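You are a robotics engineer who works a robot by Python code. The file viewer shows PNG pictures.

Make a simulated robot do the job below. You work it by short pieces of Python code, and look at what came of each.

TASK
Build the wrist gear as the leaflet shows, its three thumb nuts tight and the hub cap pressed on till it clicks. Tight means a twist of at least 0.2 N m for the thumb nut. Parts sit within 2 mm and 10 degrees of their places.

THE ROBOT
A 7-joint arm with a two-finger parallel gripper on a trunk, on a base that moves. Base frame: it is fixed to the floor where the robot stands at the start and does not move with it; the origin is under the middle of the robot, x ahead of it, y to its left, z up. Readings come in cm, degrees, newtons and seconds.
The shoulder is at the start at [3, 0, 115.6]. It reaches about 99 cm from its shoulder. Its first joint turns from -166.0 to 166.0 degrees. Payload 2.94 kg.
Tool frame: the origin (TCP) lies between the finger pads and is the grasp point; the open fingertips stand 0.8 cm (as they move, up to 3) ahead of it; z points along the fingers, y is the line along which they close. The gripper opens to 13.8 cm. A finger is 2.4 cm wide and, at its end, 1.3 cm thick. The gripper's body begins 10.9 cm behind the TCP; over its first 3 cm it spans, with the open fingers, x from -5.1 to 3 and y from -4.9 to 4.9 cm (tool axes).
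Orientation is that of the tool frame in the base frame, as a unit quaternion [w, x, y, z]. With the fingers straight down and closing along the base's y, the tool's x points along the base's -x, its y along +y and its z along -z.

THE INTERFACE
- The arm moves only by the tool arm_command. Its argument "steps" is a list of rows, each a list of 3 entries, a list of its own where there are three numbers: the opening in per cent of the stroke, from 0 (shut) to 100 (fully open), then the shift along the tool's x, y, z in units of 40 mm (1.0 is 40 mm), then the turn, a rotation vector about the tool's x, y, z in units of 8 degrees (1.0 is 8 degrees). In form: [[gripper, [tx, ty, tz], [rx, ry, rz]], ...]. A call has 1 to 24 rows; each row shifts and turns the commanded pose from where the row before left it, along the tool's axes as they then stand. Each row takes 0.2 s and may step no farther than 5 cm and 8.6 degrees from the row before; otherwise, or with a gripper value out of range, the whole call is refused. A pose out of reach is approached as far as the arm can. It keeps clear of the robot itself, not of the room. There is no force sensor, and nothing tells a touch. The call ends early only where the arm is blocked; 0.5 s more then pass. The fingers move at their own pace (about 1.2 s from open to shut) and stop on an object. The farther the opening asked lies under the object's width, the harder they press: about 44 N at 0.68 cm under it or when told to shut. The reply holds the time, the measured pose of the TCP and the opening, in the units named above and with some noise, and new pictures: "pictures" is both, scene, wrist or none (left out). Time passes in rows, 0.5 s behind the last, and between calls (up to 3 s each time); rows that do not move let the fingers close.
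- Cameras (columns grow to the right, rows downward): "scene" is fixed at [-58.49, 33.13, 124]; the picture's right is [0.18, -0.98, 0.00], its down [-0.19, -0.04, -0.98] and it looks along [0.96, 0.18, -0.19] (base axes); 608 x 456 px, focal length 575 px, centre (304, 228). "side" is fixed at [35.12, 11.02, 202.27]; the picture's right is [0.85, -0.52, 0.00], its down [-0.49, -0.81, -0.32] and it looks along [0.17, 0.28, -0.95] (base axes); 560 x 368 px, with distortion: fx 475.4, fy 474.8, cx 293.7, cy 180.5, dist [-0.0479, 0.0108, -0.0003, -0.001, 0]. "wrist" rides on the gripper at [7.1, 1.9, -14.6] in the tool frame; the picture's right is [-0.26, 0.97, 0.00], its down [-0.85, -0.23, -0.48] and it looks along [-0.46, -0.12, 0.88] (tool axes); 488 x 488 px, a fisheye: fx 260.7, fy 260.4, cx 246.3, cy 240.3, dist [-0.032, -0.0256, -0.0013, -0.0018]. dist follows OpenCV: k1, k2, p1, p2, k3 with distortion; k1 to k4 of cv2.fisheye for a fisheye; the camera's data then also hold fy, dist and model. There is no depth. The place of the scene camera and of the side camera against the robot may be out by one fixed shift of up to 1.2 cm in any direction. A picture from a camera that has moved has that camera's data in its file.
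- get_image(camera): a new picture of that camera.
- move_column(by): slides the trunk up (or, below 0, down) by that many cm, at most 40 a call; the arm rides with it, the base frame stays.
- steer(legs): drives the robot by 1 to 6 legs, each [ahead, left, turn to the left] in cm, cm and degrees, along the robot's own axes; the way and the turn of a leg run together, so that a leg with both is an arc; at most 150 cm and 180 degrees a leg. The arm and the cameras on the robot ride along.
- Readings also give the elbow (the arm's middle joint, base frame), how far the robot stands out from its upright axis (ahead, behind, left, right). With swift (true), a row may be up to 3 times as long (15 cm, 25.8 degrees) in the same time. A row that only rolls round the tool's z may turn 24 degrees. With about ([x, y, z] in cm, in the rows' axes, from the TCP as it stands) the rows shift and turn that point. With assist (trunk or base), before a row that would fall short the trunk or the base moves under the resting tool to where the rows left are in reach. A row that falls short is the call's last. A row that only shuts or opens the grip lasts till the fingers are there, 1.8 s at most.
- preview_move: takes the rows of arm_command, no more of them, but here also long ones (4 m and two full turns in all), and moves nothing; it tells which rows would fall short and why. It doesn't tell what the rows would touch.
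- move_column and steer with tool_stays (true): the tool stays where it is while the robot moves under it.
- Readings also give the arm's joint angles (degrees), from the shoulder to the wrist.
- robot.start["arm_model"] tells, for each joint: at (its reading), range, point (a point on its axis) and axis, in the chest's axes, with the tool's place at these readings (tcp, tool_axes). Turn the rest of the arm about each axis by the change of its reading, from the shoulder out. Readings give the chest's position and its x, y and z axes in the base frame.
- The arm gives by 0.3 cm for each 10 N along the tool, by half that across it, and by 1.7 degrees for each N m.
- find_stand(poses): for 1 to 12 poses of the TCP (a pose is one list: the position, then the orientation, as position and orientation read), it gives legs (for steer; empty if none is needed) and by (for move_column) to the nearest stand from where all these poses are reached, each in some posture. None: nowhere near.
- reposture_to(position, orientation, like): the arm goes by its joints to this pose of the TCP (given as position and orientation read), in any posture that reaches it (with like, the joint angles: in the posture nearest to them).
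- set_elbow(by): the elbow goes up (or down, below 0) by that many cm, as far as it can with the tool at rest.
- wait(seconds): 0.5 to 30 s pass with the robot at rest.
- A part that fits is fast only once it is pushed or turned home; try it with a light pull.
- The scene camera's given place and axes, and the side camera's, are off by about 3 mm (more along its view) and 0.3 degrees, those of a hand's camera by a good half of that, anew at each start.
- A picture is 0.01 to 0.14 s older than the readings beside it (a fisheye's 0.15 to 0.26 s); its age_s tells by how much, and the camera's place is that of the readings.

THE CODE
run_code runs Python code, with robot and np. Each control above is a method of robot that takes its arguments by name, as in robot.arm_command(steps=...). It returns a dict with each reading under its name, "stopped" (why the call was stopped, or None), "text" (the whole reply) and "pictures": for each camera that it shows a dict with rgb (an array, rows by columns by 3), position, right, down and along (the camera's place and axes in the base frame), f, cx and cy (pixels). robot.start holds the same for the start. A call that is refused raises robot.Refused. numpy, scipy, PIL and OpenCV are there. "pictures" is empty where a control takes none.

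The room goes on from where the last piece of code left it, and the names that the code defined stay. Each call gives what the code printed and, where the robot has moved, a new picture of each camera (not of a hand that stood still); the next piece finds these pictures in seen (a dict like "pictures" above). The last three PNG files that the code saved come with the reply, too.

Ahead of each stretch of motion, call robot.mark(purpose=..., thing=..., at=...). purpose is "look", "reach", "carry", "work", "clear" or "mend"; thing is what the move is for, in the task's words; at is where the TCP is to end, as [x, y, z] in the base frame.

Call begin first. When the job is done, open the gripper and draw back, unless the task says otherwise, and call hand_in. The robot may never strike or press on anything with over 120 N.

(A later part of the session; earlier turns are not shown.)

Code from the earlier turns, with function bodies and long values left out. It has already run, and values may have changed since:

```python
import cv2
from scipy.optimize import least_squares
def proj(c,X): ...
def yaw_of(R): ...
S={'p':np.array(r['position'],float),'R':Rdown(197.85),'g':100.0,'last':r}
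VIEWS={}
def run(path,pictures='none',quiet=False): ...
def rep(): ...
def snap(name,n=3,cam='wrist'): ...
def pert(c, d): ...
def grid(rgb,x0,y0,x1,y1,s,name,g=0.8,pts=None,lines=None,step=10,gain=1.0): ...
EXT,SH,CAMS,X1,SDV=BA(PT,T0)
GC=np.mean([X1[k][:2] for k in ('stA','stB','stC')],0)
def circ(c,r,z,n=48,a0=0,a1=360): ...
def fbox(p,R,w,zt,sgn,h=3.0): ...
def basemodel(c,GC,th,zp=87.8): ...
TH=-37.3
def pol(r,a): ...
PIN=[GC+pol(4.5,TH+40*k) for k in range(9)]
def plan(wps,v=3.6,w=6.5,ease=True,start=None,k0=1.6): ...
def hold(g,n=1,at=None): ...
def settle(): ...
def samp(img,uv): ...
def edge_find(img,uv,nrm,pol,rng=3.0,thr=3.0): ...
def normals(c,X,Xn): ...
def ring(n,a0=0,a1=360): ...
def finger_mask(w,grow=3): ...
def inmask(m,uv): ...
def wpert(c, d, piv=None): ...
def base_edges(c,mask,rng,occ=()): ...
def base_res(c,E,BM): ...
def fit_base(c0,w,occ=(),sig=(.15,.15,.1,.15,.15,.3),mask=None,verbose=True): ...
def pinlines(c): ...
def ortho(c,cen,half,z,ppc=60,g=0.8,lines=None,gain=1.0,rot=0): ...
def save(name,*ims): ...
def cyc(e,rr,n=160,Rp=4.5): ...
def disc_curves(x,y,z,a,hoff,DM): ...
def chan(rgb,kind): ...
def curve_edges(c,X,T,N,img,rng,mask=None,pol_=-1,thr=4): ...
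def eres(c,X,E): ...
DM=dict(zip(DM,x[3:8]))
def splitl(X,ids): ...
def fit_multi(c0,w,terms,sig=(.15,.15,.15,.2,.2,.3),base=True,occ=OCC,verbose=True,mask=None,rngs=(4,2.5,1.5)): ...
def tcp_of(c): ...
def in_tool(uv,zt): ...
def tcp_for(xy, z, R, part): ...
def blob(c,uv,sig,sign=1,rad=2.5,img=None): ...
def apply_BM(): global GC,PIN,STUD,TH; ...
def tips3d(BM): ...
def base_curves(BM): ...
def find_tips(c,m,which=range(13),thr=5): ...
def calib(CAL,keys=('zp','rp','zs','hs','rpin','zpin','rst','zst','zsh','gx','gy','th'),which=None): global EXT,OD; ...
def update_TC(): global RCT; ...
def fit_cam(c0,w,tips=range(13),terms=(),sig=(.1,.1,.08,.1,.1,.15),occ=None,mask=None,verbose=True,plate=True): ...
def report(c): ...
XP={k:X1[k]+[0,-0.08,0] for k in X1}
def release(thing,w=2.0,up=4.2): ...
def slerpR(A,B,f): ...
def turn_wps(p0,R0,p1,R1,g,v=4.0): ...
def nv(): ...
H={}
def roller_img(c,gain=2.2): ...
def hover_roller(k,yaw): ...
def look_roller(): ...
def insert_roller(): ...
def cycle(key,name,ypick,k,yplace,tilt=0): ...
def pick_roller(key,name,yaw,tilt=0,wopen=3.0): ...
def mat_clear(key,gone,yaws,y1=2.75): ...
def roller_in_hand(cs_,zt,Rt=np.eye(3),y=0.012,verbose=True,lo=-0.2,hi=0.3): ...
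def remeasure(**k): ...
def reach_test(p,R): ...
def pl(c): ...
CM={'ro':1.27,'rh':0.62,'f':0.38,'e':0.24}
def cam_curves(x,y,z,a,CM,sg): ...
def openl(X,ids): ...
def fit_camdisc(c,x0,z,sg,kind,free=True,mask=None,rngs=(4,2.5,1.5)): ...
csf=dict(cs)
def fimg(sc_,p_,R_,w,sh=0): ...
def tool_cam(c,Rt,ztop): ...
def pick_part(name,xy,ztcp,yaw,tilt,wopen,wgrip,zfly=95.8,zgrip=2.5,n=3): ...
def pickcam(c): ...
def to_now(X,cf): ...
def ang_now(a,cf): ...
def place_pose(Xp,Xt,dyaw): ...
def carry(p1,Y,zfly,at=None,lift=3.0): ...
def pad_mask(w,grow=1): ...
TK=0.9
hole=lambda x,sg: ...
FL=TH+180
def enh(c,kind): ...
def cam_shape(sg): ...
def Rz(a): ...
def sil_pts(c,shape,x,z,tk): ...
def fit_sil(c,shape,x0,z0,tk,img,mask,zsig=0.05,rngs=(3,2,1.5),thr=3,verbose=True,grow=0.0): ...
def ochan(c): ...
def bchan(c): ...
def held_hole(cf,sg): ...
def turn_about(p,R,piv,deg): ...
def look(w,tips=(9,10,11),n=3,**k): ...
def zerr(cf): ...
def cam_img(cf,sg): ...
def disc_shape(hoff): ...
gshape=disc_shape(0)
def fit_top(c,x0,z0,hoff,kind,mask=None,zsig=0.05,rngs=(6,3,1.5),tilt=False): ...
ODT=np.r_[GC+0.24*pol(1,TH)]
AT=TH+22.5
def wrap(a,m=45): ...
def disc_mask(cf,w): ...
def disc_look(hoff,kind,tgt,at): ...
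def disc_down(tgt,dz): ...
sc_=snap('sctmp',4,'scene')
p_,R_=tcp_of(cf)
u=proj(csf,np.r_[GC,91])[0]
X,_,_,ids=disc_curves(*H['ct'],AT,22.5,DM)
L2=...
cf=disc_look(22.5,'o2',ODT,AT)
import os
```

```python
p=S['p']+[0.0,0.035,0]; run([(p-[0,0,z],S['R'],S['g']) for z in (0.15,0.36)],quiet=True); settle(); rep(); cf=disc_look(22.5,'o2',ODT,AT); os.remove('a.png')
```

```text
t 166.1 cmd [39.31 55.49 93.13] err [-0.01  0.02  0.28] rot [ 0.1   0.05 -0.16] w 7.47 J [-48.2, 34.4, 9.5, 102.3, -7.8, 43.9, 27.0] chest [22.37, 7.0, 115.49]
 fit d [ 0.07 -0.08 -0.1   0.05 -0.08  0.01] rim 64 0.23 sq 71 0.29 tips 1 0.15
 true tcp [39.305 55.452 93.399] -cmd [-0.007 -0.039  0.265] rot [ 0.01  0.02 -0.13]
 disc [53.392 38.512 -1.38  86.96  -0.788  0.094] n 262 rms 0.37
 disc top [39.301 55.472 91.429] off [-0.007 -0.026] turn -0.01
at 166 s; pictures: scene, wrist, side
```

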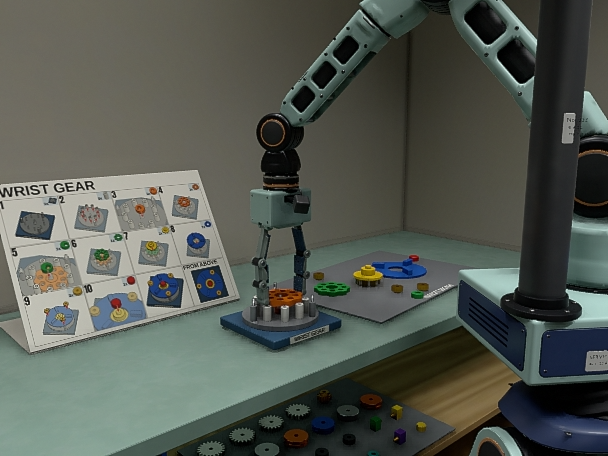

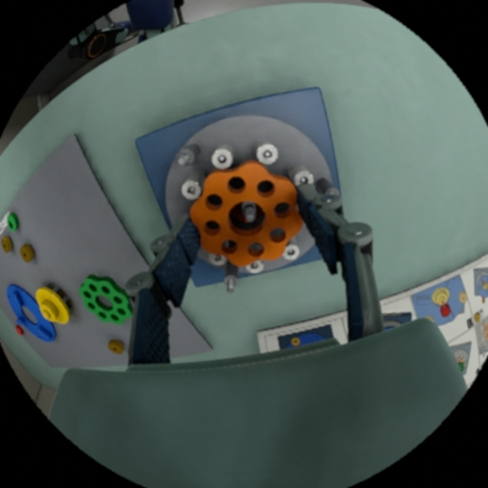

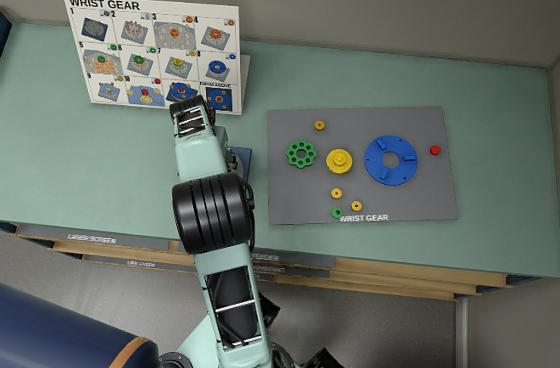

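```python
p=S['p']+[0.005,0,0.25]; R=S['R']
run([(p,R,S['g']),(p,R,S['g'])],quiet=True)
release('orange disc',w=8.4,up=2.6); settle(); rep()
c=snap(nv(),4); cf=fit_cam(pert(c,EXT),8.4,tips=[9,10,11]); report(cf)
def roller_mask(cf,w):
    m=pad_mask(w,2).astype(np.uint8)
    for q in PIN+[GC]:
        r_=0.8 if q is not GC else 0.65
        cv2.fillConvexPoly(m,cv2.convexHull(proj(cf,np.r_[circ(q,r_,89.0),circ(q,r_,90.7 if q is not GC else 91.3)]).astype(np.int32)),1)
    return m>0
v,L=fit_top(cf,[*ODT,AT],88.96,22.5,'o2',roller_mask(cf,8.4),zsig=0.5,tilt=True,rngs=(4,2,1.5)); print(v[:2]-ODT,wrap(v[2]-AT))
grid(cf['rgb'],165,125,335,295,6,'a.png',lines=[proj(cf,l) for l in L],gain=1.4)
```

```text
t 168.8 cmd [39.32 55.49 95.98] err [ 0.11  0.02 -0.15] rot [ 0.1   0.05 -0.16] w 8.38 J [-47.9, 31.8, 10.0, 101.7, -7.1, 47.1, 26.6] chest [22.3, 7.15, 115.65]
 fit d [ 0.04 -0.07 -0.15  0.02 -0.06  0.02] rim 79 0.14 sq 74 0.26 tips 1 0.13
 true tcp [39.264 55.51  95.948] -cmd [-0.053  0.019 -0.036] rot [ 0.08 -0.05 -0.2 ]
 disc [ 3.9240e+01  5.5499e+01 -1.4946e+01  8.9043e+01 -8.6000e-02 -1.0600e-01] n 244 rms 0.39
[-0.06895758  0.00090577] -0.10603459797872361
at 169 s; pictures: scene, wrist, side, a.png
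```

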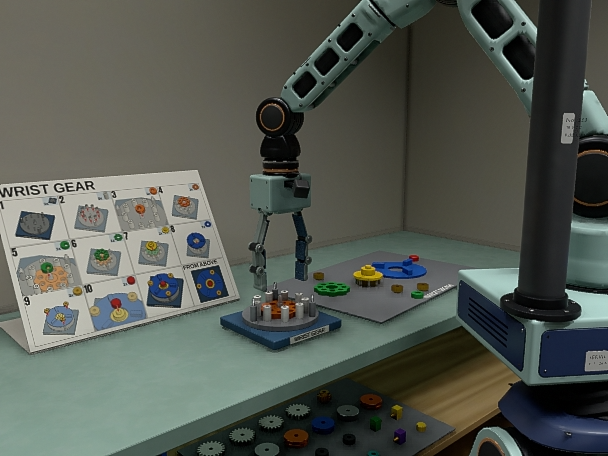

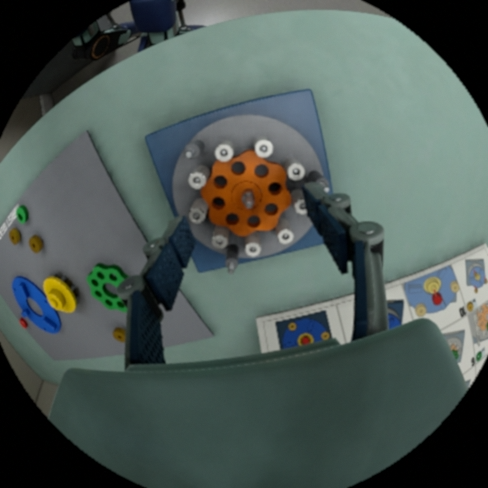

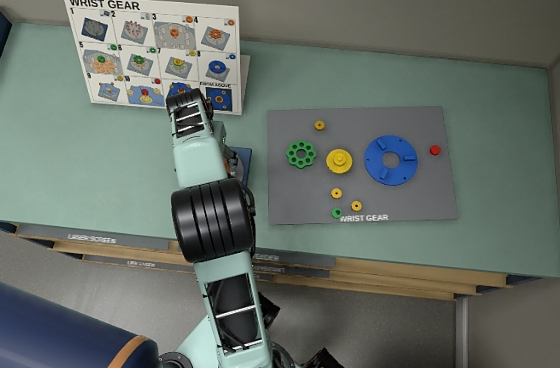

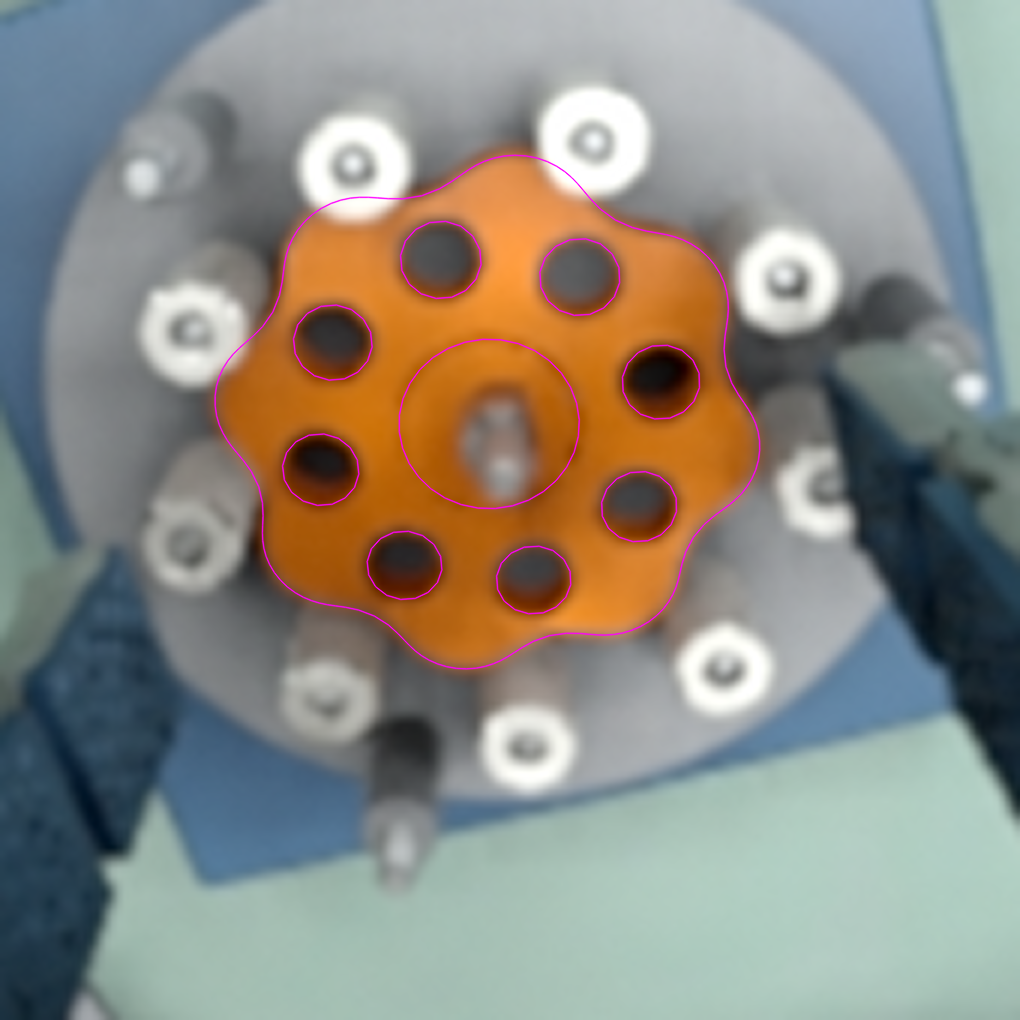

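```python
E_=[]
for vn in list(VIEWS):
    d=VIEWS[vn]
    if vn.startswith('w') and vn not in('w0','w1'):
        c=pert(d,EXT); dist=np.linalg.norm(c['position']-XP['ge']); uv=proj(c,XP['ge'])
        if dist<21 and not inmask(finger_mask(7.5,0),uv)[0]: print(vn,round(dist,1),end=' '); x,_=fit_camdisc(c,[59.88,30.97,175],86.86,-1,'g',free=False); E_.append(x)
GE=np.median(E_,0); print(GE)
c=pick_part('green cam',GE[:2]-0.07*pol(1,240)-[-0.06,0.03],89.03,240,0,3.6,2.1,zgrip=0)
assert 2.3<H['w']<2.7
H['x']=np.r_[H['p'][:2]+0.07*pol(1,240),GE[2]]; H['z']=86.86; gshp=cam_shape(-1)
p1,Y=place_pose(hole(H['x'],-1),np.r_[GC+0.1*pol(1,FL),91.75],FL-GE[2]); print(p1,yaw_of(Y))
carry(p1,Y,96.2,at=p1-[0,0,91.75-88.98])
c=snap(nv(),5); cf=fit_cam(pert(c,EXT),2.6,tips=[9,10,11]); report(cf); H['cf']=cf; pc=pickcam(c); mk=pad_mask(2.59)
gch=lambda c:(c['rgb'][...,1]-c['rgb'][...,0]).astype(np.float32); rch=lambda c:(-c['rgb'][...,0]).astype(np.float32)
v1,E1,Wp=fit_sil(pc,gshp,H['x'],86.86,TK,rch(pc),mk,rngs=(5,2.5,1.5)); v2,E2,_=fit_sil(pc,gshp,v1[:3],86.86,TK,gch(pc),mk)
for v in (v1,v2):
    hb=to_now(np.r_[v[:2]-0.24*pol(1,v[2]),v[3]-TK],cf); print(hb.round(3),(hb[:2]-GC).round(3),ang_now(v[2],cf).round(1),FL)
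cv_=cam_curves(v2[0],v2[1],v2[3],v2[2],CM,-1)
save('a.png',grid(pc['rgb'],218,185,275,240,11,None,pts=E2[1],lines=[proj(pc,l) for l in openl(cv_[0],cv_[3])],gain=1.4),grid(H['pick']['rgb'],218,185,275,240,11,None,lines=[proj(pc,l) for l in openl(cv_[0],cv_[3])],gain=1.6))
```

```text
w41 21.0 [ 59.863  30.839 174.344] 74 0.37
w42 21.0 [ 59.862  30.848 174.777] 73 0.3
w43 20.8 [ 59.771  30.867 175.337] 72 0.26
w45 20.1 [ 59.967  30.967 173.839] 73 0.33
[ 59.86225519  30.85772724 174.56052845]
t 172.9 cmd [59.96 30.89 89.03] err [-0.05  0.21 -0.21] rot [-0.21  0.14 -0.16] w 2.59 J [-10.3, 31.0, 6.3, 119.2, -6.6, 30.2, -20.7] chest [22.3, 7.15, 115.65]
 cam tcp [59.9  31.01 88.97] z used 88.94
[38.90939376 55.88268153 94.71881032] 208.0995351359529
t 176.6 cmd [38.91 55.88 94.72] err [-0.02  0.1  -0.02] rot [ 0.25 -0.06  0.14] w 2.59 J [-51.8, 33.1, 5.6, 101.5, -4.2, 45.5, 49.1] chest [22.3, 7.15, 115.65]
 fit d [ 0.11 -0.1  -0.03 -0.02 -0.01  0.06] rim 61 0.13 sq 72 0.22 tips 3 0.84
 true tcp [38.884 55.948 94.66 ] -cmd [-0.026  0.065 -0.059] rot [ 0.1  -0.01  0.19]
 sil [5.98960e+01 3.07880e+01 2.21614e+02 8.68420e+01 3.00000e-03] sd [0.018 0.018 1.332 0.054 0.005] n 49 rms 0.67
 sil [ 5.98840e+01  3.08090e+01  1.80131e+02  8.68480e+01 -5.00000e-03] sd [0.015 0.015 1.402 0.047 0.004] n 55 rms 0.38
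[39.016 55.942 91.663] [-0.102  0.298] -170.1 142.6600635842358
[38.985 55.799 91.668] [-0.133  0.155] 148.4 142.6600635842358
at 177 s; pictures: scene, wrist, side, a.png
```

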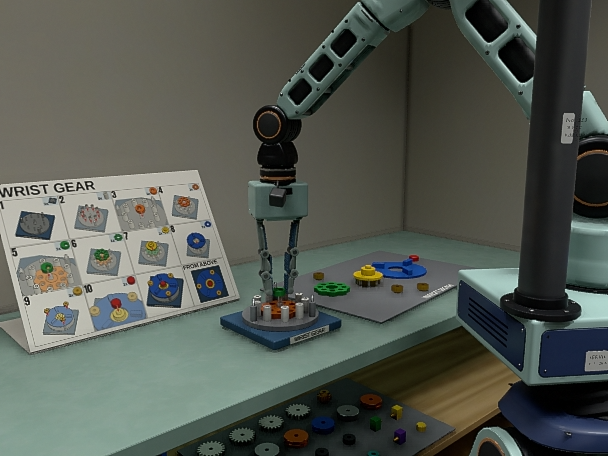

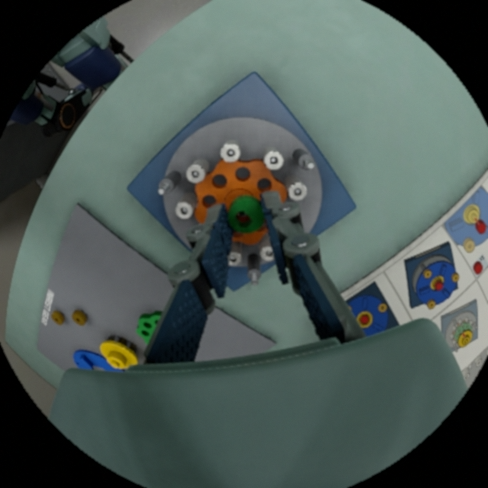

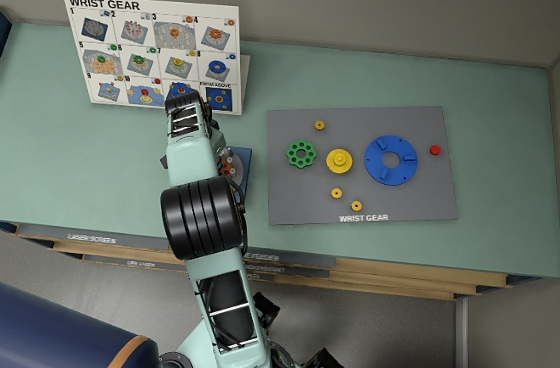

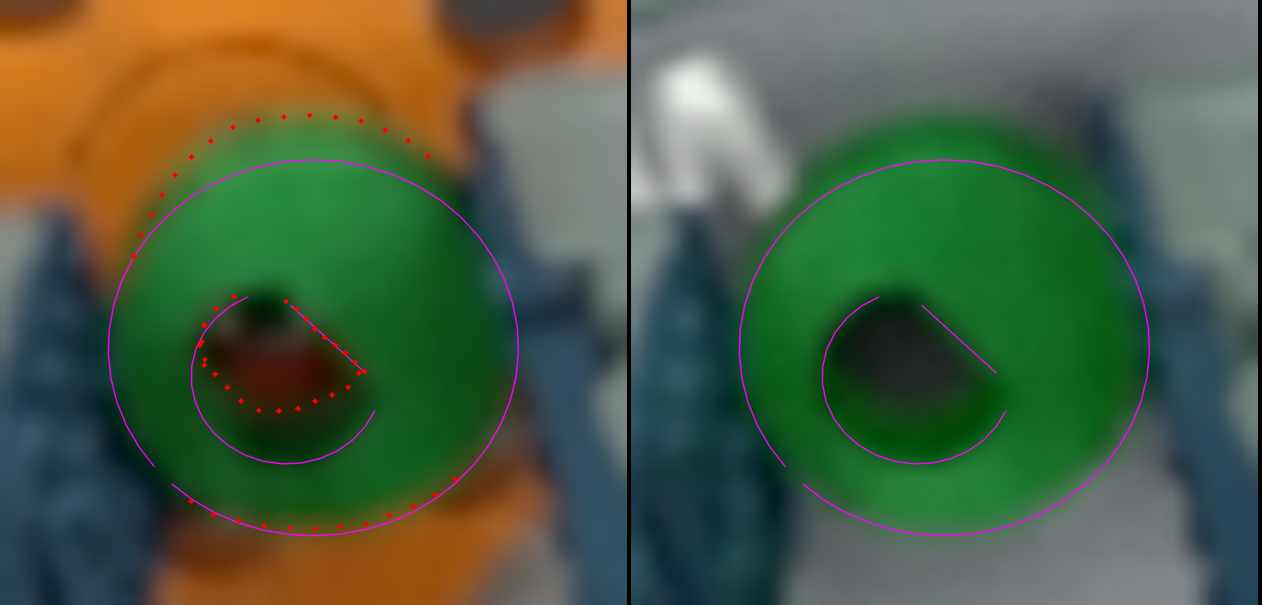

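```python
def fit_cam_top(c,x0,z,sg,img,mask,use_outer=True,freeE=False):
    d=c['position'][:2]-x0[:2]; v=np.r_[x0,0.,0,0]
    def cur(v):
        X,T,N,ids=cam_curves(v[0],v[1],z,v[2],CM,sg); X=X+v[3]*N*(ids>0)[:,None]; X[ids>0,:2]+=v[4:6]; return X,T,N,ids
    for rng in (2.5,1.5):
        X,T,N,ids=cur(v); E_=curve_edges(c,X,T,N,img,rng,mask,thr=2)
        keep=~((ids[E_[0]]==0)&(N[E_[0],:2]@d>0)); E_=tuple(e[keep] for e in E_)
        s=least_squares(lambda v:np.r_[eres(c,cur(v)[0],E_)/0.25,v[3]/0.03,v[4:]/(0.1 if freeE else 0.002)],v,loss='soft_l1'); v=s.x
    print(v.round(3),np.sqrt(np.diag(np.linalg.inv(s.jac.T@s.jac)))[:3].round(2),len(E_[0]),eres(c,cur(v)[0],E_).std().round(2)); return v,E_
for cc in (pickcam(H['pick']),pc):
    for fe in (False,True): v,E_=fit_cam_top(cc,v2[:3],86.86,-1,np.log(cc['rgb'][...,1]+10).astype(np.float32)*60-(0 if cc is pc else np.log(cc['rgb'][...,0]+10).astype(np.float32)*10),mk,freeE=fe)
v3,E3,_=fit_sil(pickcam(H['pick']),gshp,v2[:3],86.86,TK,gch(H['pick']),mk)
ims=[]
for cc in (pickcam(H['pick']),pc):
    ims.append(ortho(cc,v2[:2],1.5,86.86,200,gain=1.8,rot=175-180,lines=[np.array([v2[:2]+pol(0.13,175)+pol(s_,265) for s_ in (-1.4,1.4)])]))
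save('a.png',*ims)
```

```text
[5.98820e+01 3.07530e+01 1.84483e+02 3.10000e-02 1.00000e-03 2.00000e-03] [0.01 0.01 3.06] 42 0.57
[ 5.99500e+01  3.06700e+01  1.78697e+02  2.70000e-02 -5.80000e-02
  1.30000e-01] [0.02 0.01 1.79] 42 0.5
[ 5.98950e+01  3.08330e+01  1.75406e+02  3.60000e-02 -1.00000e-03
 -0.00000e+00] [0.01 0.01 2.12] 34 0.47
[ 5.99400e+01  3.08280e+01  1.77938e+02  3.40000e-02 -4.60000e-02
 -2.20000e-02] [0.02 0.01 1.86] 35 0.36
 sil [ 5.99390e+01  3.08570e+01  1.77126e+02  8.66960e+01 -9.00000e-03] sd [0.023 0.021 1.941 0.071 0.005] n 55 rms 0.37
at 177 s; pictures: a.png
```

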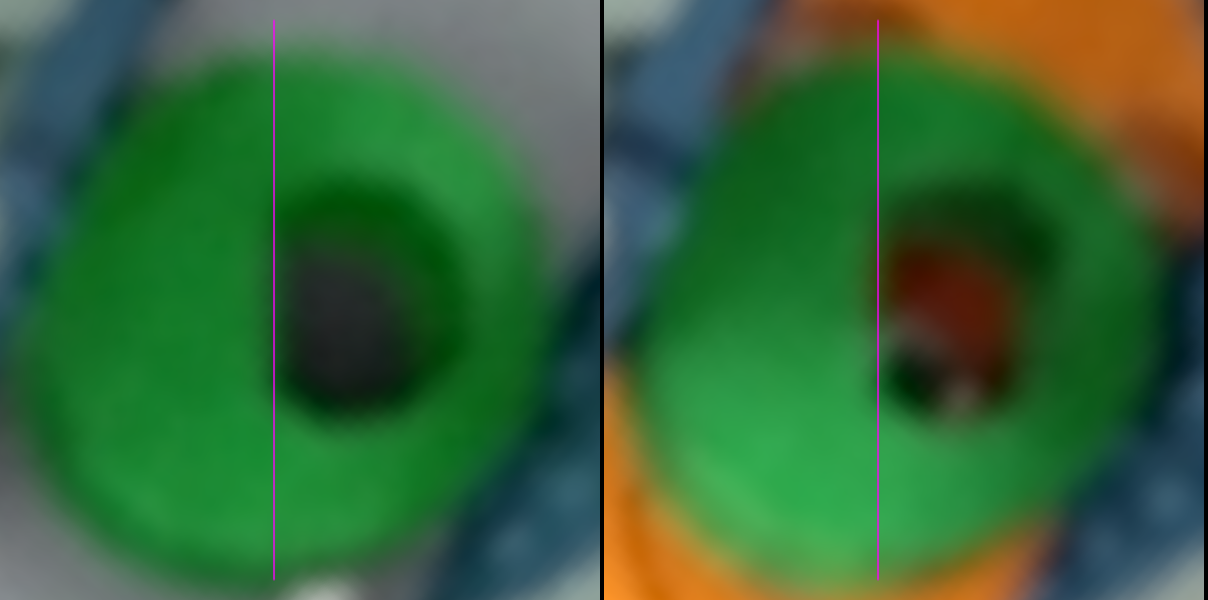

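```python
H['x']=np.array([59.895,30.815,175.7]); H['z']=86.84; sg=-1
hb=held_hole(cf,sg); da=FL-ang_now(H['x'][2],cf); tgt=np.r_[GC+0.04*pol(1,FL)+[-0.03,0],90.15]; print(hb,da)
p,R=turn_about(S['p'],S['R'],S['p']+(hb-tcp_of(cf)[0]),da); d=tgt-hb; g=S['g']
run([(p+np.r_[d[:2],-z],R,g) for z in (0.1,0.35,0.75,1.15,1.4,-d[2])],quiet=True)
cf=look(2.6,n=5); hb=held_hole(cf,sg); print(hb,hb[:2]-GC,ang_now(H['x'][2],cf))
ct=to_now(np.r_[H['x'][:2],H['z']],cf); cv_=cam_curves(*ct,ang_now(H['x'][2],cf),CM,sg)
L=[proj(cf,l) for l in openl(cv_[0],cv_[3])]+[(proj(cf,circ(GC,0.22,91.3)),(0,255,255)),(proj(cf,circ(GC,0.3,ct[2])),(255,255,0))]
save('a.png',grid(cf['rgb'],218,185,275,240,11,None,gain=1.6),grid(cf['rgb'],218,185,275,240,11,None,lines=L,gain=1.6))
```

```text
[38.98690343 55.78275173 91.66083831] -1.327164499359867
t 178.5 cmd [38.98 55.77 93.21] err [ 0.01 -0.06  0.  ] rot [ 0.08  0.14 -0.06] w 2.59 J [-52.1, 34.3, 5.1, 102.2, -4.1, 43.5, 50.5] chest [22.3, 7.15, 115.65]
 fit d [ 0.13  0.   -0.12  0.01 -0.    0.01] rim 61 0.13 sq 70 0.2 tips 3 0.3
 true tcp [38.996 55.713 93.221] -cmd [ 0.014 -0.057  0.013] rot [ 0.13  0.11 -0.17]
[39.08790745 55.5458142  90.22186296] [-0.03005447 -0.09767247] 142.30332488695916
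at 179 s; pictures: scene, wrist, side, a.png
```

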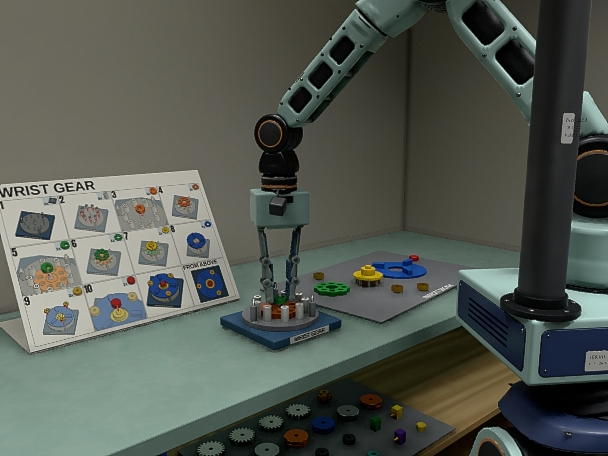

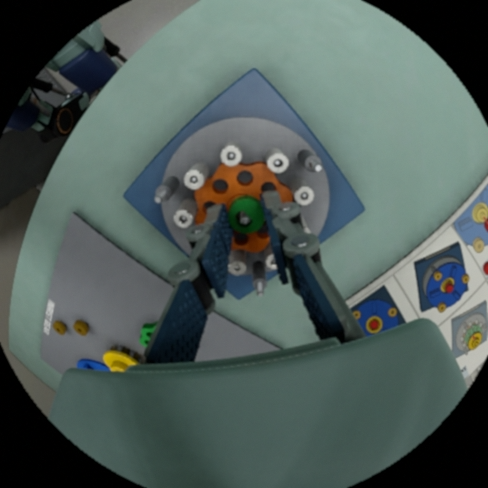

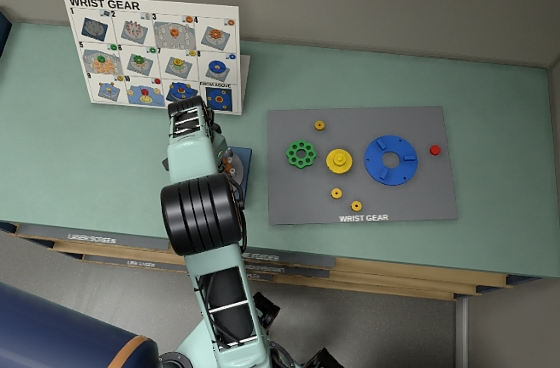

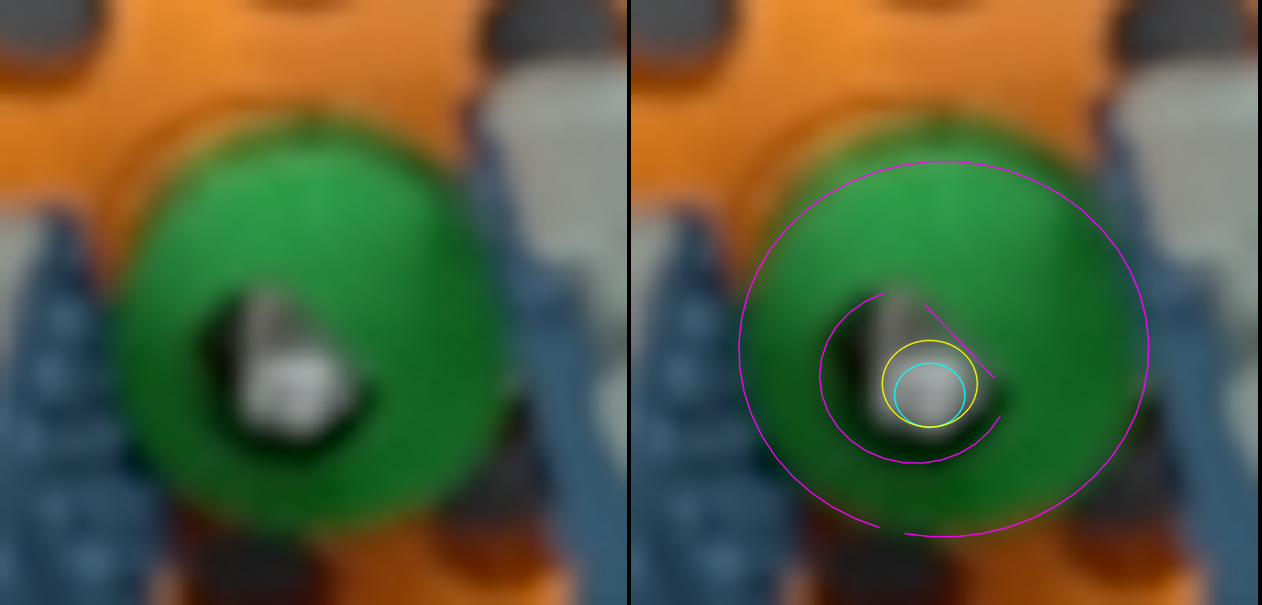

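```python
p=S['p']+[0.015,0.075,0]; R,g=S['R'],S['g']
run([(p-[0,0,z],R,g) for z in (0.05,0.2,0.45,0.75)],quiet=True)
cf=look(2.6); hb=held_hole(cf,sg); print(hb,hb[:2]-GC); ims=[cam_img(cf,sg)]
if zerr(cf)<0.15:
    dz=hb[2]-88.96+0.15; p=S['p'].copy()
    run([(p-[0,0,z],R,g) for z in (0.35,dz)],quiet=True)
    cf=look(2.6); hb=held_hole(cf,sg); print(hb,hb[:2]-GC); ims.append(cam_img(cf,sg))
save('a.png',*ims)
```

```text
t 180.1 cmd [39.   55.85 92.46] err [-0.03  0.08  0.12] rot [ 0.28 -0.17 -0.17] w 2.59 J [-52.3, 35.0, 4.9, 102.3, -4.3, 42.7, 50.7] chest [22.33, 7.15, 115.65]
 fit d [ 0.03 -0.06 -0.07  0.01  0.02 -0.01] rim 60 0.15 sq 70 0.27 tips 2 0.26
 true tcp [38.982 55.822 92.609] -cmd [-0.016 -0.023  0.151] rot [ 0.13 -0.08 -0.11]
[39.08331625 55.65555984 89.61037501] [-0.03464567  0.01207317]
at 180 s; pictures: scene, wrist, side, a.png
```

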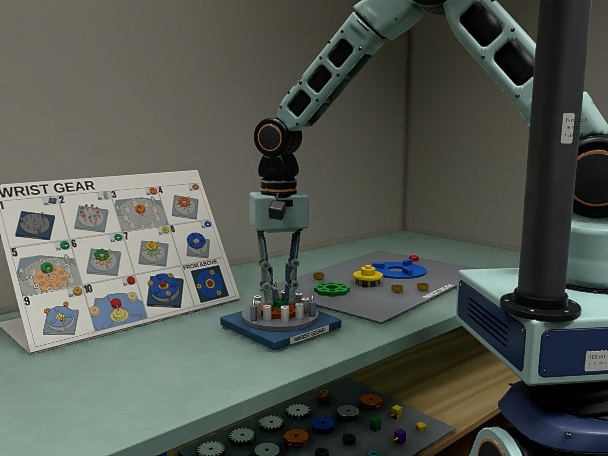

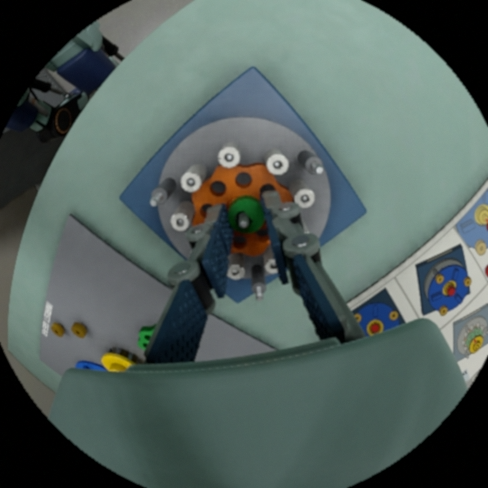

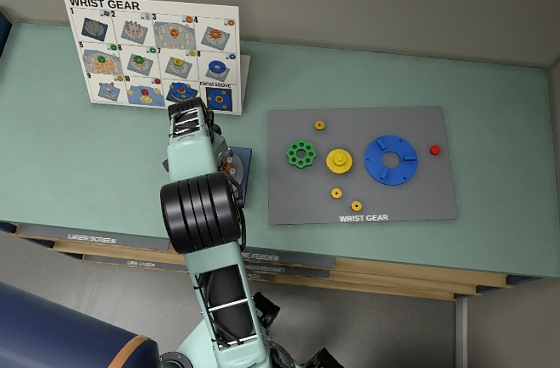

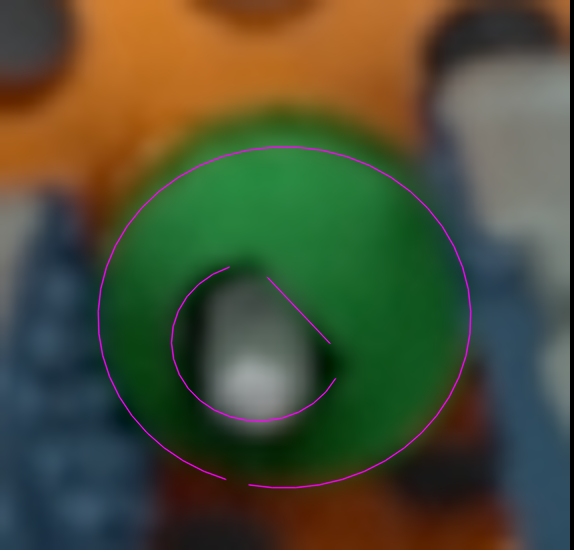

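```python
piv=np.r_[GC,0]+np.r_[(S['p']-tcp_of(cf)[0])[:2],0]; p0_,R0_=S['p'].copy(),S['R'].copy(); path=[]
for a,z in ((1.5,0.08),(2.5,0.15),(0,0.2),(-2.5,0.25),(0,0.3)):
    p,R=turn_about(p0_,R0_,piv,a); path.append((p-[0,0,z],R,S['g']))
run(path,quiet=True); cf=look(2.6); hb=held_hole(cf,sg); print(hb,hb[:2]-GC); save('a.png',cam_img(cf,sg))
```

```text
t 181.9 cmd [39.   55.85 92.16] err [-0.01  0.09  0.  ] rot [ 0.22  0.05 -0.06] w 2.59 J [-52.2, 35.5, 5.0, 102.2, -4.2, 42.3, 50.5] chest [22.31, 7.15, 115.65]
 fit d [-0.   -0.13 -0.13 -0.02  0.06  0.  ] rim 59 0.16 sq 68 0.19 tips 2 0.35
 true tcp [38.991 55.806 92.2  ] -cmd [-0.006 -0.039  0.042] rot [ 0.18  0.04 -0.09]
[39.0872226  55.64146006 89.20077522] [-0.03073931 -0.00202661]
at 182 s; pictures: scene, wrist, side, a.png
```

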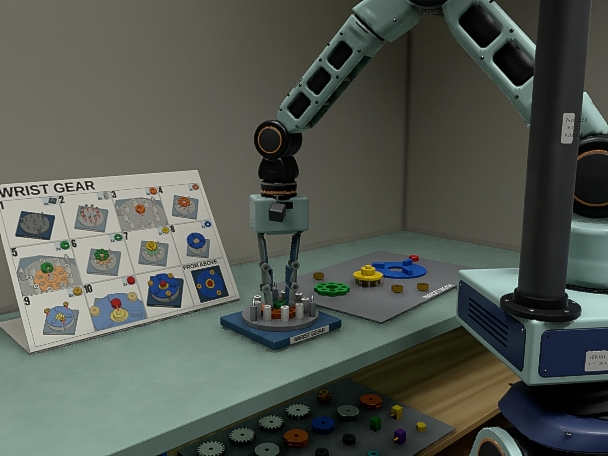

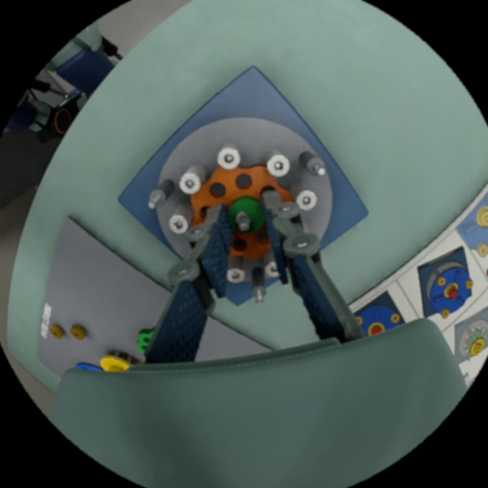

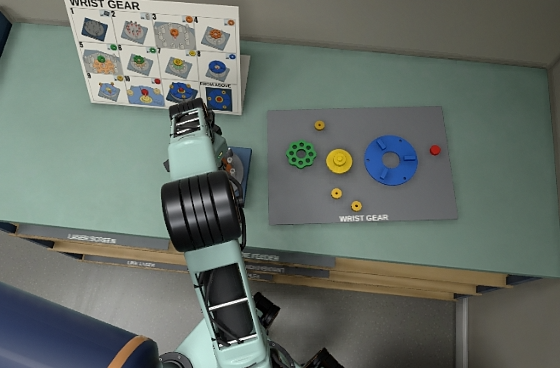

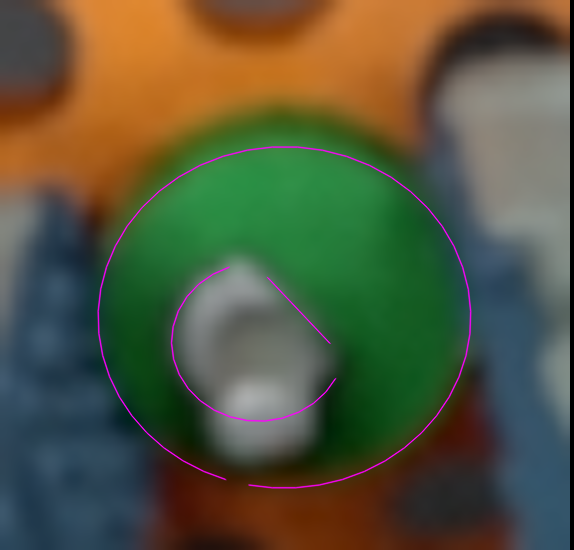

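```python
run([(S['p']-[0,0,z],S['R'],S['g']) for z in (0.25,0.45)],quiet=True); cf=look(2.6); hb=held_hole(cf,sg); print(hb,hb[:2]-GC)
E_=[]
for vn in ('w41','w43','w44','w45','w31','w13'):
    c=pert(VIEWS[vn],EXT); w=VIEWS[vn]['read']['gripper_width']; m=finger_mask(w,0); best=None
    img=(c['rgb'][...,1]-0.5*c['rgb'][...,0]).astype(np.float32)
    for a in np.arange(0,45,3):
        X,T,N,_=disc_curves(*XP['gd'],a,0,DM); uv,n=normals(c,X,(T,N)); sc_=(samp(img,uv-n)-samp(img,uv+n)).mean()
        if best is None or sc_>best[0]: best=(sc_,a)
    v,L=fit_top(c,[*XP['gd'][:2],best[1]],86.87,0,'g2',m,zsig=0.02,rngs=(3,2,1.5)); E_.append(v[:3])
GD=np.median(E_,0); print(GD)
save('a.png',ortho(c,v[:2],4.6,86.87,60,lines=L))
```

```text
t 182.9 cmd [39.   55.85 91.71] err [0.02 0.01 0.42] rot [ 0.25 -0.06 -0.06] w 2.59 J [-52.2, 35.7, 5.0, 102.2, -4.2, 42.2, 50.5] chest [22.28, 7.0, 115.48]
 fit d [ 0.07 -0.07  0.08  0.03  0.02 -0.03] rim 59 0.17 sq 68 0.21 tips 2 0.48
 true tcp [38.987 55.822 92.127] -cmd [-0.01  -0.023  0.419] rot [ 0.17  0.   -0.08]
[39.08493036 55.65705666 89.12744531] [-0.03303155  0.01356999]
 disc [6.0606e+01 4.9131e+01 1.0685e+01 8.6796e+01 2.0000e-03 0.0000e+00] n 265 rms 0.25
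 disc [ 6.0593e+01  4.9168e+01  1.0636e+01  8.6712e+01  1.0000e-03 -0.0000e+00] n 265 rms 0.23
 disc [6.0500e+01 4.9262e+01 1.0822e+01 8.6745e+01 1.0000e-03 1.0000e-03] n 293 rms 0.23
 disc [ 6.0651e+01  4.9276e+01  1.0813e+01  8.6893e+01  1.0000e-03 -0.0000e+00] n 212 rms 0.22
 disc [ 6.0666e+01  4.9153e+01  1.0572e+01  8.6744e+01 -2.0000e-03 -2.0000e-03] n 302 rms 0.19
 disc [ 6.0607e+01  4.9026e+01  1.0696e+01  8.6796e+01 -0.0000e+00 -2.0000e-03] n 320 rms 0.17
[60.60674661 49.16021393 10.69028434]
at 183 s; pictures: scene, wrist, side, a.png
```

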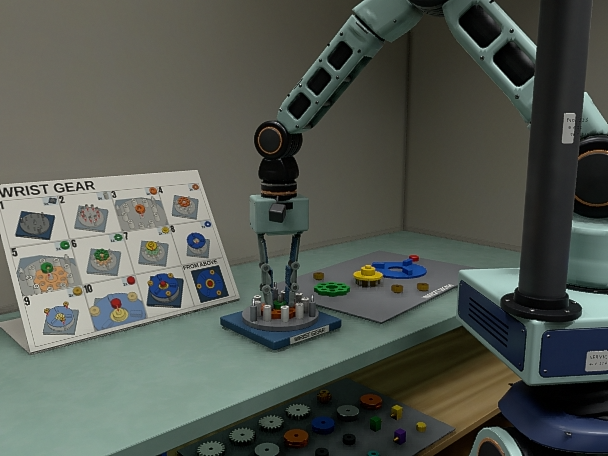

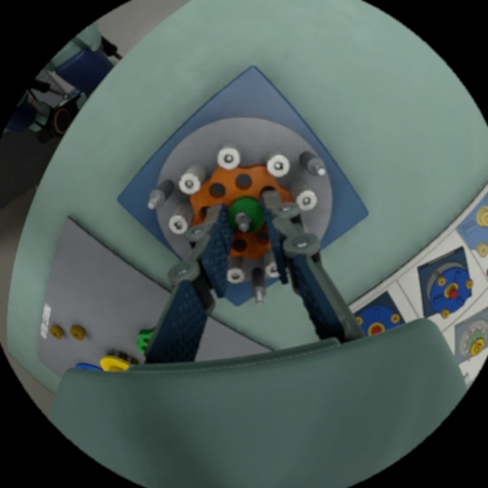

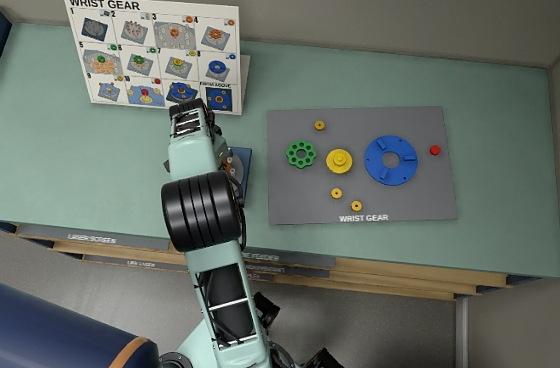

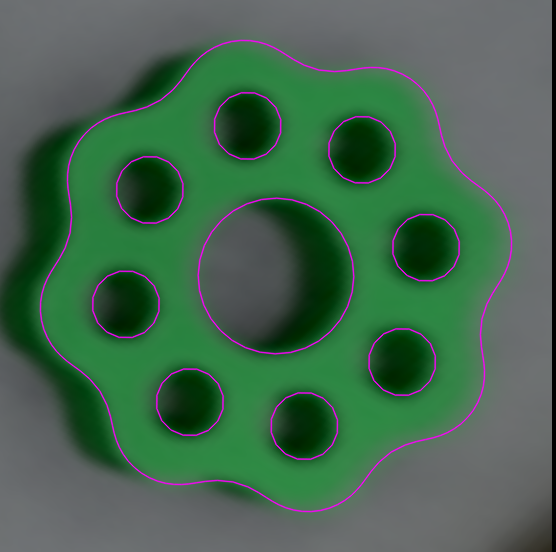

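```python
run([(S['p']+[0,0,0.42],S['R'],S['g'])],quiet=True)
release('green cam',w=3.15,up=3.8)
yaw=GD[2]+22.5+180; print(yaw)
c=pick_part('green disc',GD[:2]-0.07*pol(1,yaw)-[-0.04,0.06],88.92,yaw,0,9.0,7.0,zgrip=0,n=4)
print(H['w']); pc=pickcam(c)
v,L=fit_top(pc,GD,86.87,0,'g2',pad_mask(7.5,2),zsig=0.2,tilt=True)
save('a.png',grid(pc['rgb'],165,150,330,280,5,None,lines=[proj(pc,l) for l in L],gain=1.4))
```

```text
213.19028433821683
t 188.9 cmd [60.71 49.14 88.92] err [-0.12 -0.01 -0.15] rot [-0.18  0.19 -0.2 ] w 7.47 J [-28.2, 44.7, 4.4, 91.4, -4.3, 44.3, 19.3] chest [22.25, 7.16, 115.57]
 cam tcp [60.72 49.12 88.83] z used 88.84
7.47
 disc [ 6.0703e+01  4.9154e+01  1.0608e+01  8.6862e+01 -7.6400e-01 -1.9000e-02] n 270 rms 0.27
at 189 s; pictures: scene, wrist, side, a.png
```

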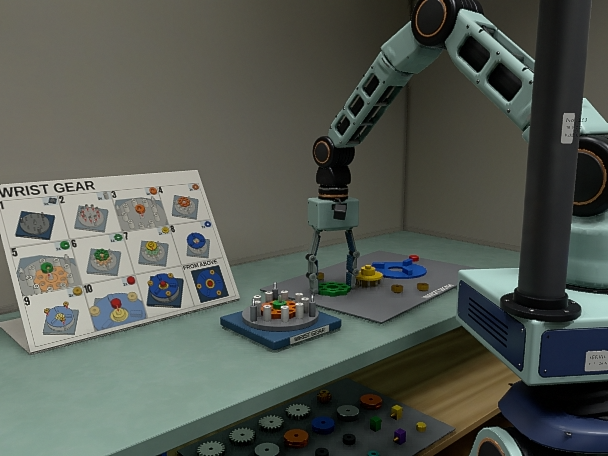

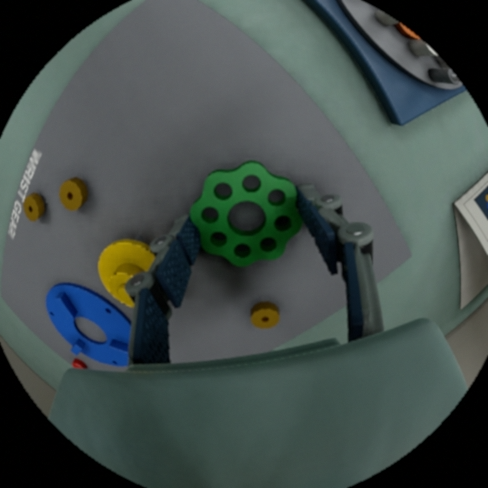

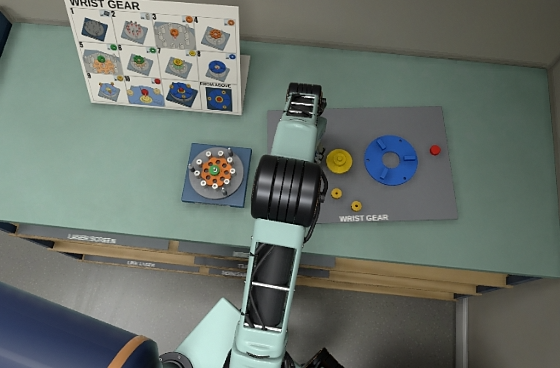

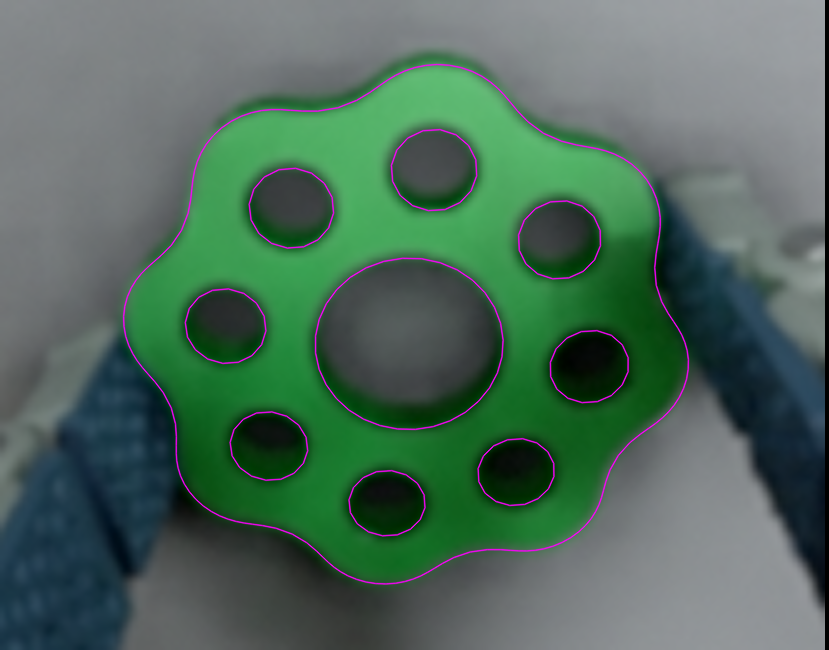

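```python
H['x']=v[:3].copy(); H['z']=v[3]
GDT=GC-0.24*pol(1,TH); AG=TH
p1,Y=place_pose(np.r_[v[:2],v[3]],np.r_[GDT,91.87],wrap(AG-v[2])); p1=p1+[0.02,-0.02,0]; print(p1,yaw_of(Y))
carry(p1,Y,95.8,at=p1-[0,0,0.45],lift=2.5)
cf=disc_look(0,'g2',GDT,AG)
```

```text
[38.94906168 55.75357154 93.84811831] 210.24258467132302
t 192.3 cmd [38.95 55.75 93.85] err [ 0.17  0.07 -0.06] rot [-0.03  0.11  0.36] w 7.47 J [-51.4, 33.9, 5.9, 101.9, -4.6, 44.5, 46.9] chest [22.25, 7.16, 115.57]
 fit d [ 0.21 -0.17  0.    0.01 -0.   -0.02] rim 62 0.14 sq 76 0.24 tips 3 0.38
 true tcp [39.02  55.744 93.782] -cmd [ 0.071 -0.009 -0.066] rot [0.03 0.03 0.2 ]
 disc [60.661 49.143 10.995 86.931  1.22   0.262] n 239 rms 0.46
 disc top [38.975 55.752 91.874] off [ 0.048 -0.037] turn -0.59
at 192 s; pictures: scene, wrist, side, a.png
```

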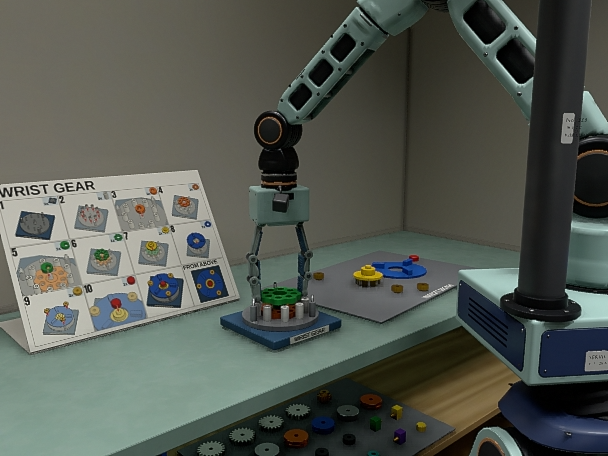

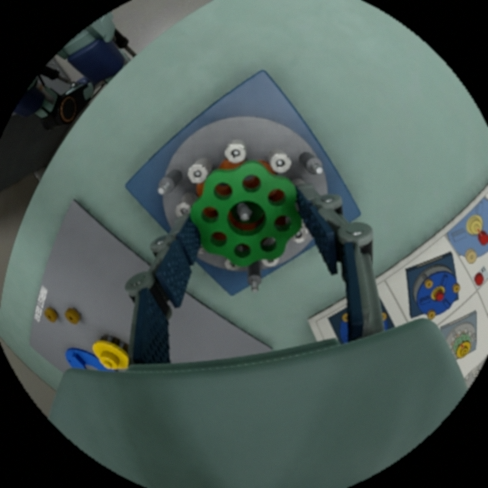

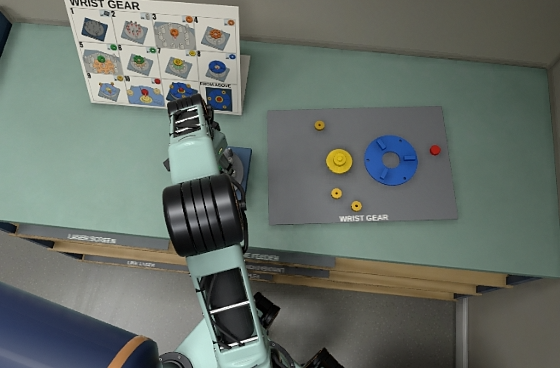

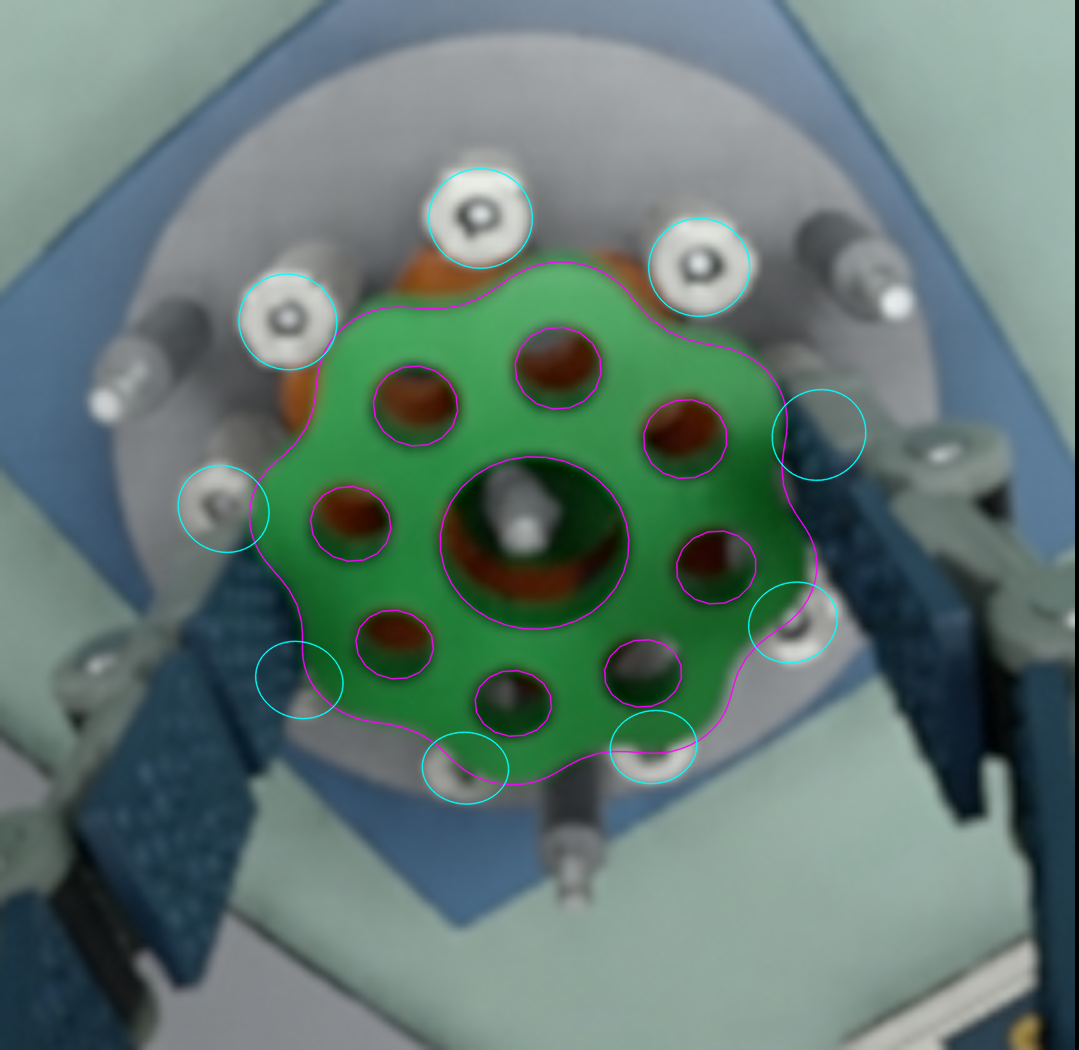

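```python
def grn(c): 
    r_,g_,b_=[c['rgb'][...,i] for i in range(3)]; return (g_-np.maximum(r_,b_)).clip(0).astype(np.float32)
V_=[]
for cc in (pickcam(H['pick']),pickcam(cf)):
    v_,E_,Wp=fit_sil(cc,gshape,H['x'],H['z'],0.95,grn(cc),pad_mask(7.5,2),zsig=0.03); V_.append(v_)
print((V_[1]-V_[0]).round(3))
def disc_state(cf,x,z,tgt,at):
    ct=to_now(np.r_[x[:2],z],cf); H['ct']=ct; H['da']=wrap(at-ang_now(x[2],cf)); H['cf']=cf; print(' disc top',ct.round(3),'off',(ct[:2]-tgt).round(3),'turn',round(H['da'],2))
if np.abs((V_[1]-V_[0])[:2]).max()<0.04:
    H['x']=np.array([60.695,49.152,10.68]); H['z']=86.875
    disc_state(cf,H['x'],H['z'],GDT,AG)
    tg=GDT+0.2*(H['ct'][:2]-GDT)
    p,R=turn_about(S['p'],S['R'],S['p']+(H['ct']-tcp_of(cf)[0]),H['da']); d=tg-H['ct'][:2]
    run([(p+np.r_[d,-z],R,S['g']) for z in (0.05,0.2,0.33)],quiet=True)
    cf=look(7.5,mask=disc_mask(cf,7.5)); disc_state(cf,H['x'],H['z'],GDT,AG)
```

```text
sil [ 6.0740e+01  4.9154e+01  1.0769e+01  8.6871e+01 -4.7000e-02] sd [0.005 0.003 0.074 0.013 0.002] n 253 rms 0.37
 sil [ 6.0729e+01  4.9156e+01  1.0969e+01  8.6866e+01 -5.1000e-02] sd [0.006 0.004 0.084 0.013 0.002] n 259 rms 0.4
[-0.012  0.002  0.2   -0.005 -0.004]
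 disc top [39.01  55.759 91.818] off [ 0.083 -0.03 ] turn -0.28
t 193.7 cmd [38.88 55.78 93.52] err [-0.02  0.21 -0.06] rot [-0.06  0.22  0.05] w 7.47 J [-51.6, 34.2, 5.8, 101.9, -4.5, 44.1, 47.5] chest [22.25, 7.16, 115.57]
 fit d [ 0.09 -0.07 -0.02  0.02 -0.01 -0.01] rim 63 0.14 sq 74 0.18 tips 2 0.31
 true tcp [38.936 55.773 93.503] -cmd [ 0.053 -0.004 -0.015] rot [ 0.01  0.16 -0.02]
 disc top [38.921 55.787 91.538] off [-0.006 -0.002] turn 0.22
at 194 s; pictures: scene, wrist, side
```

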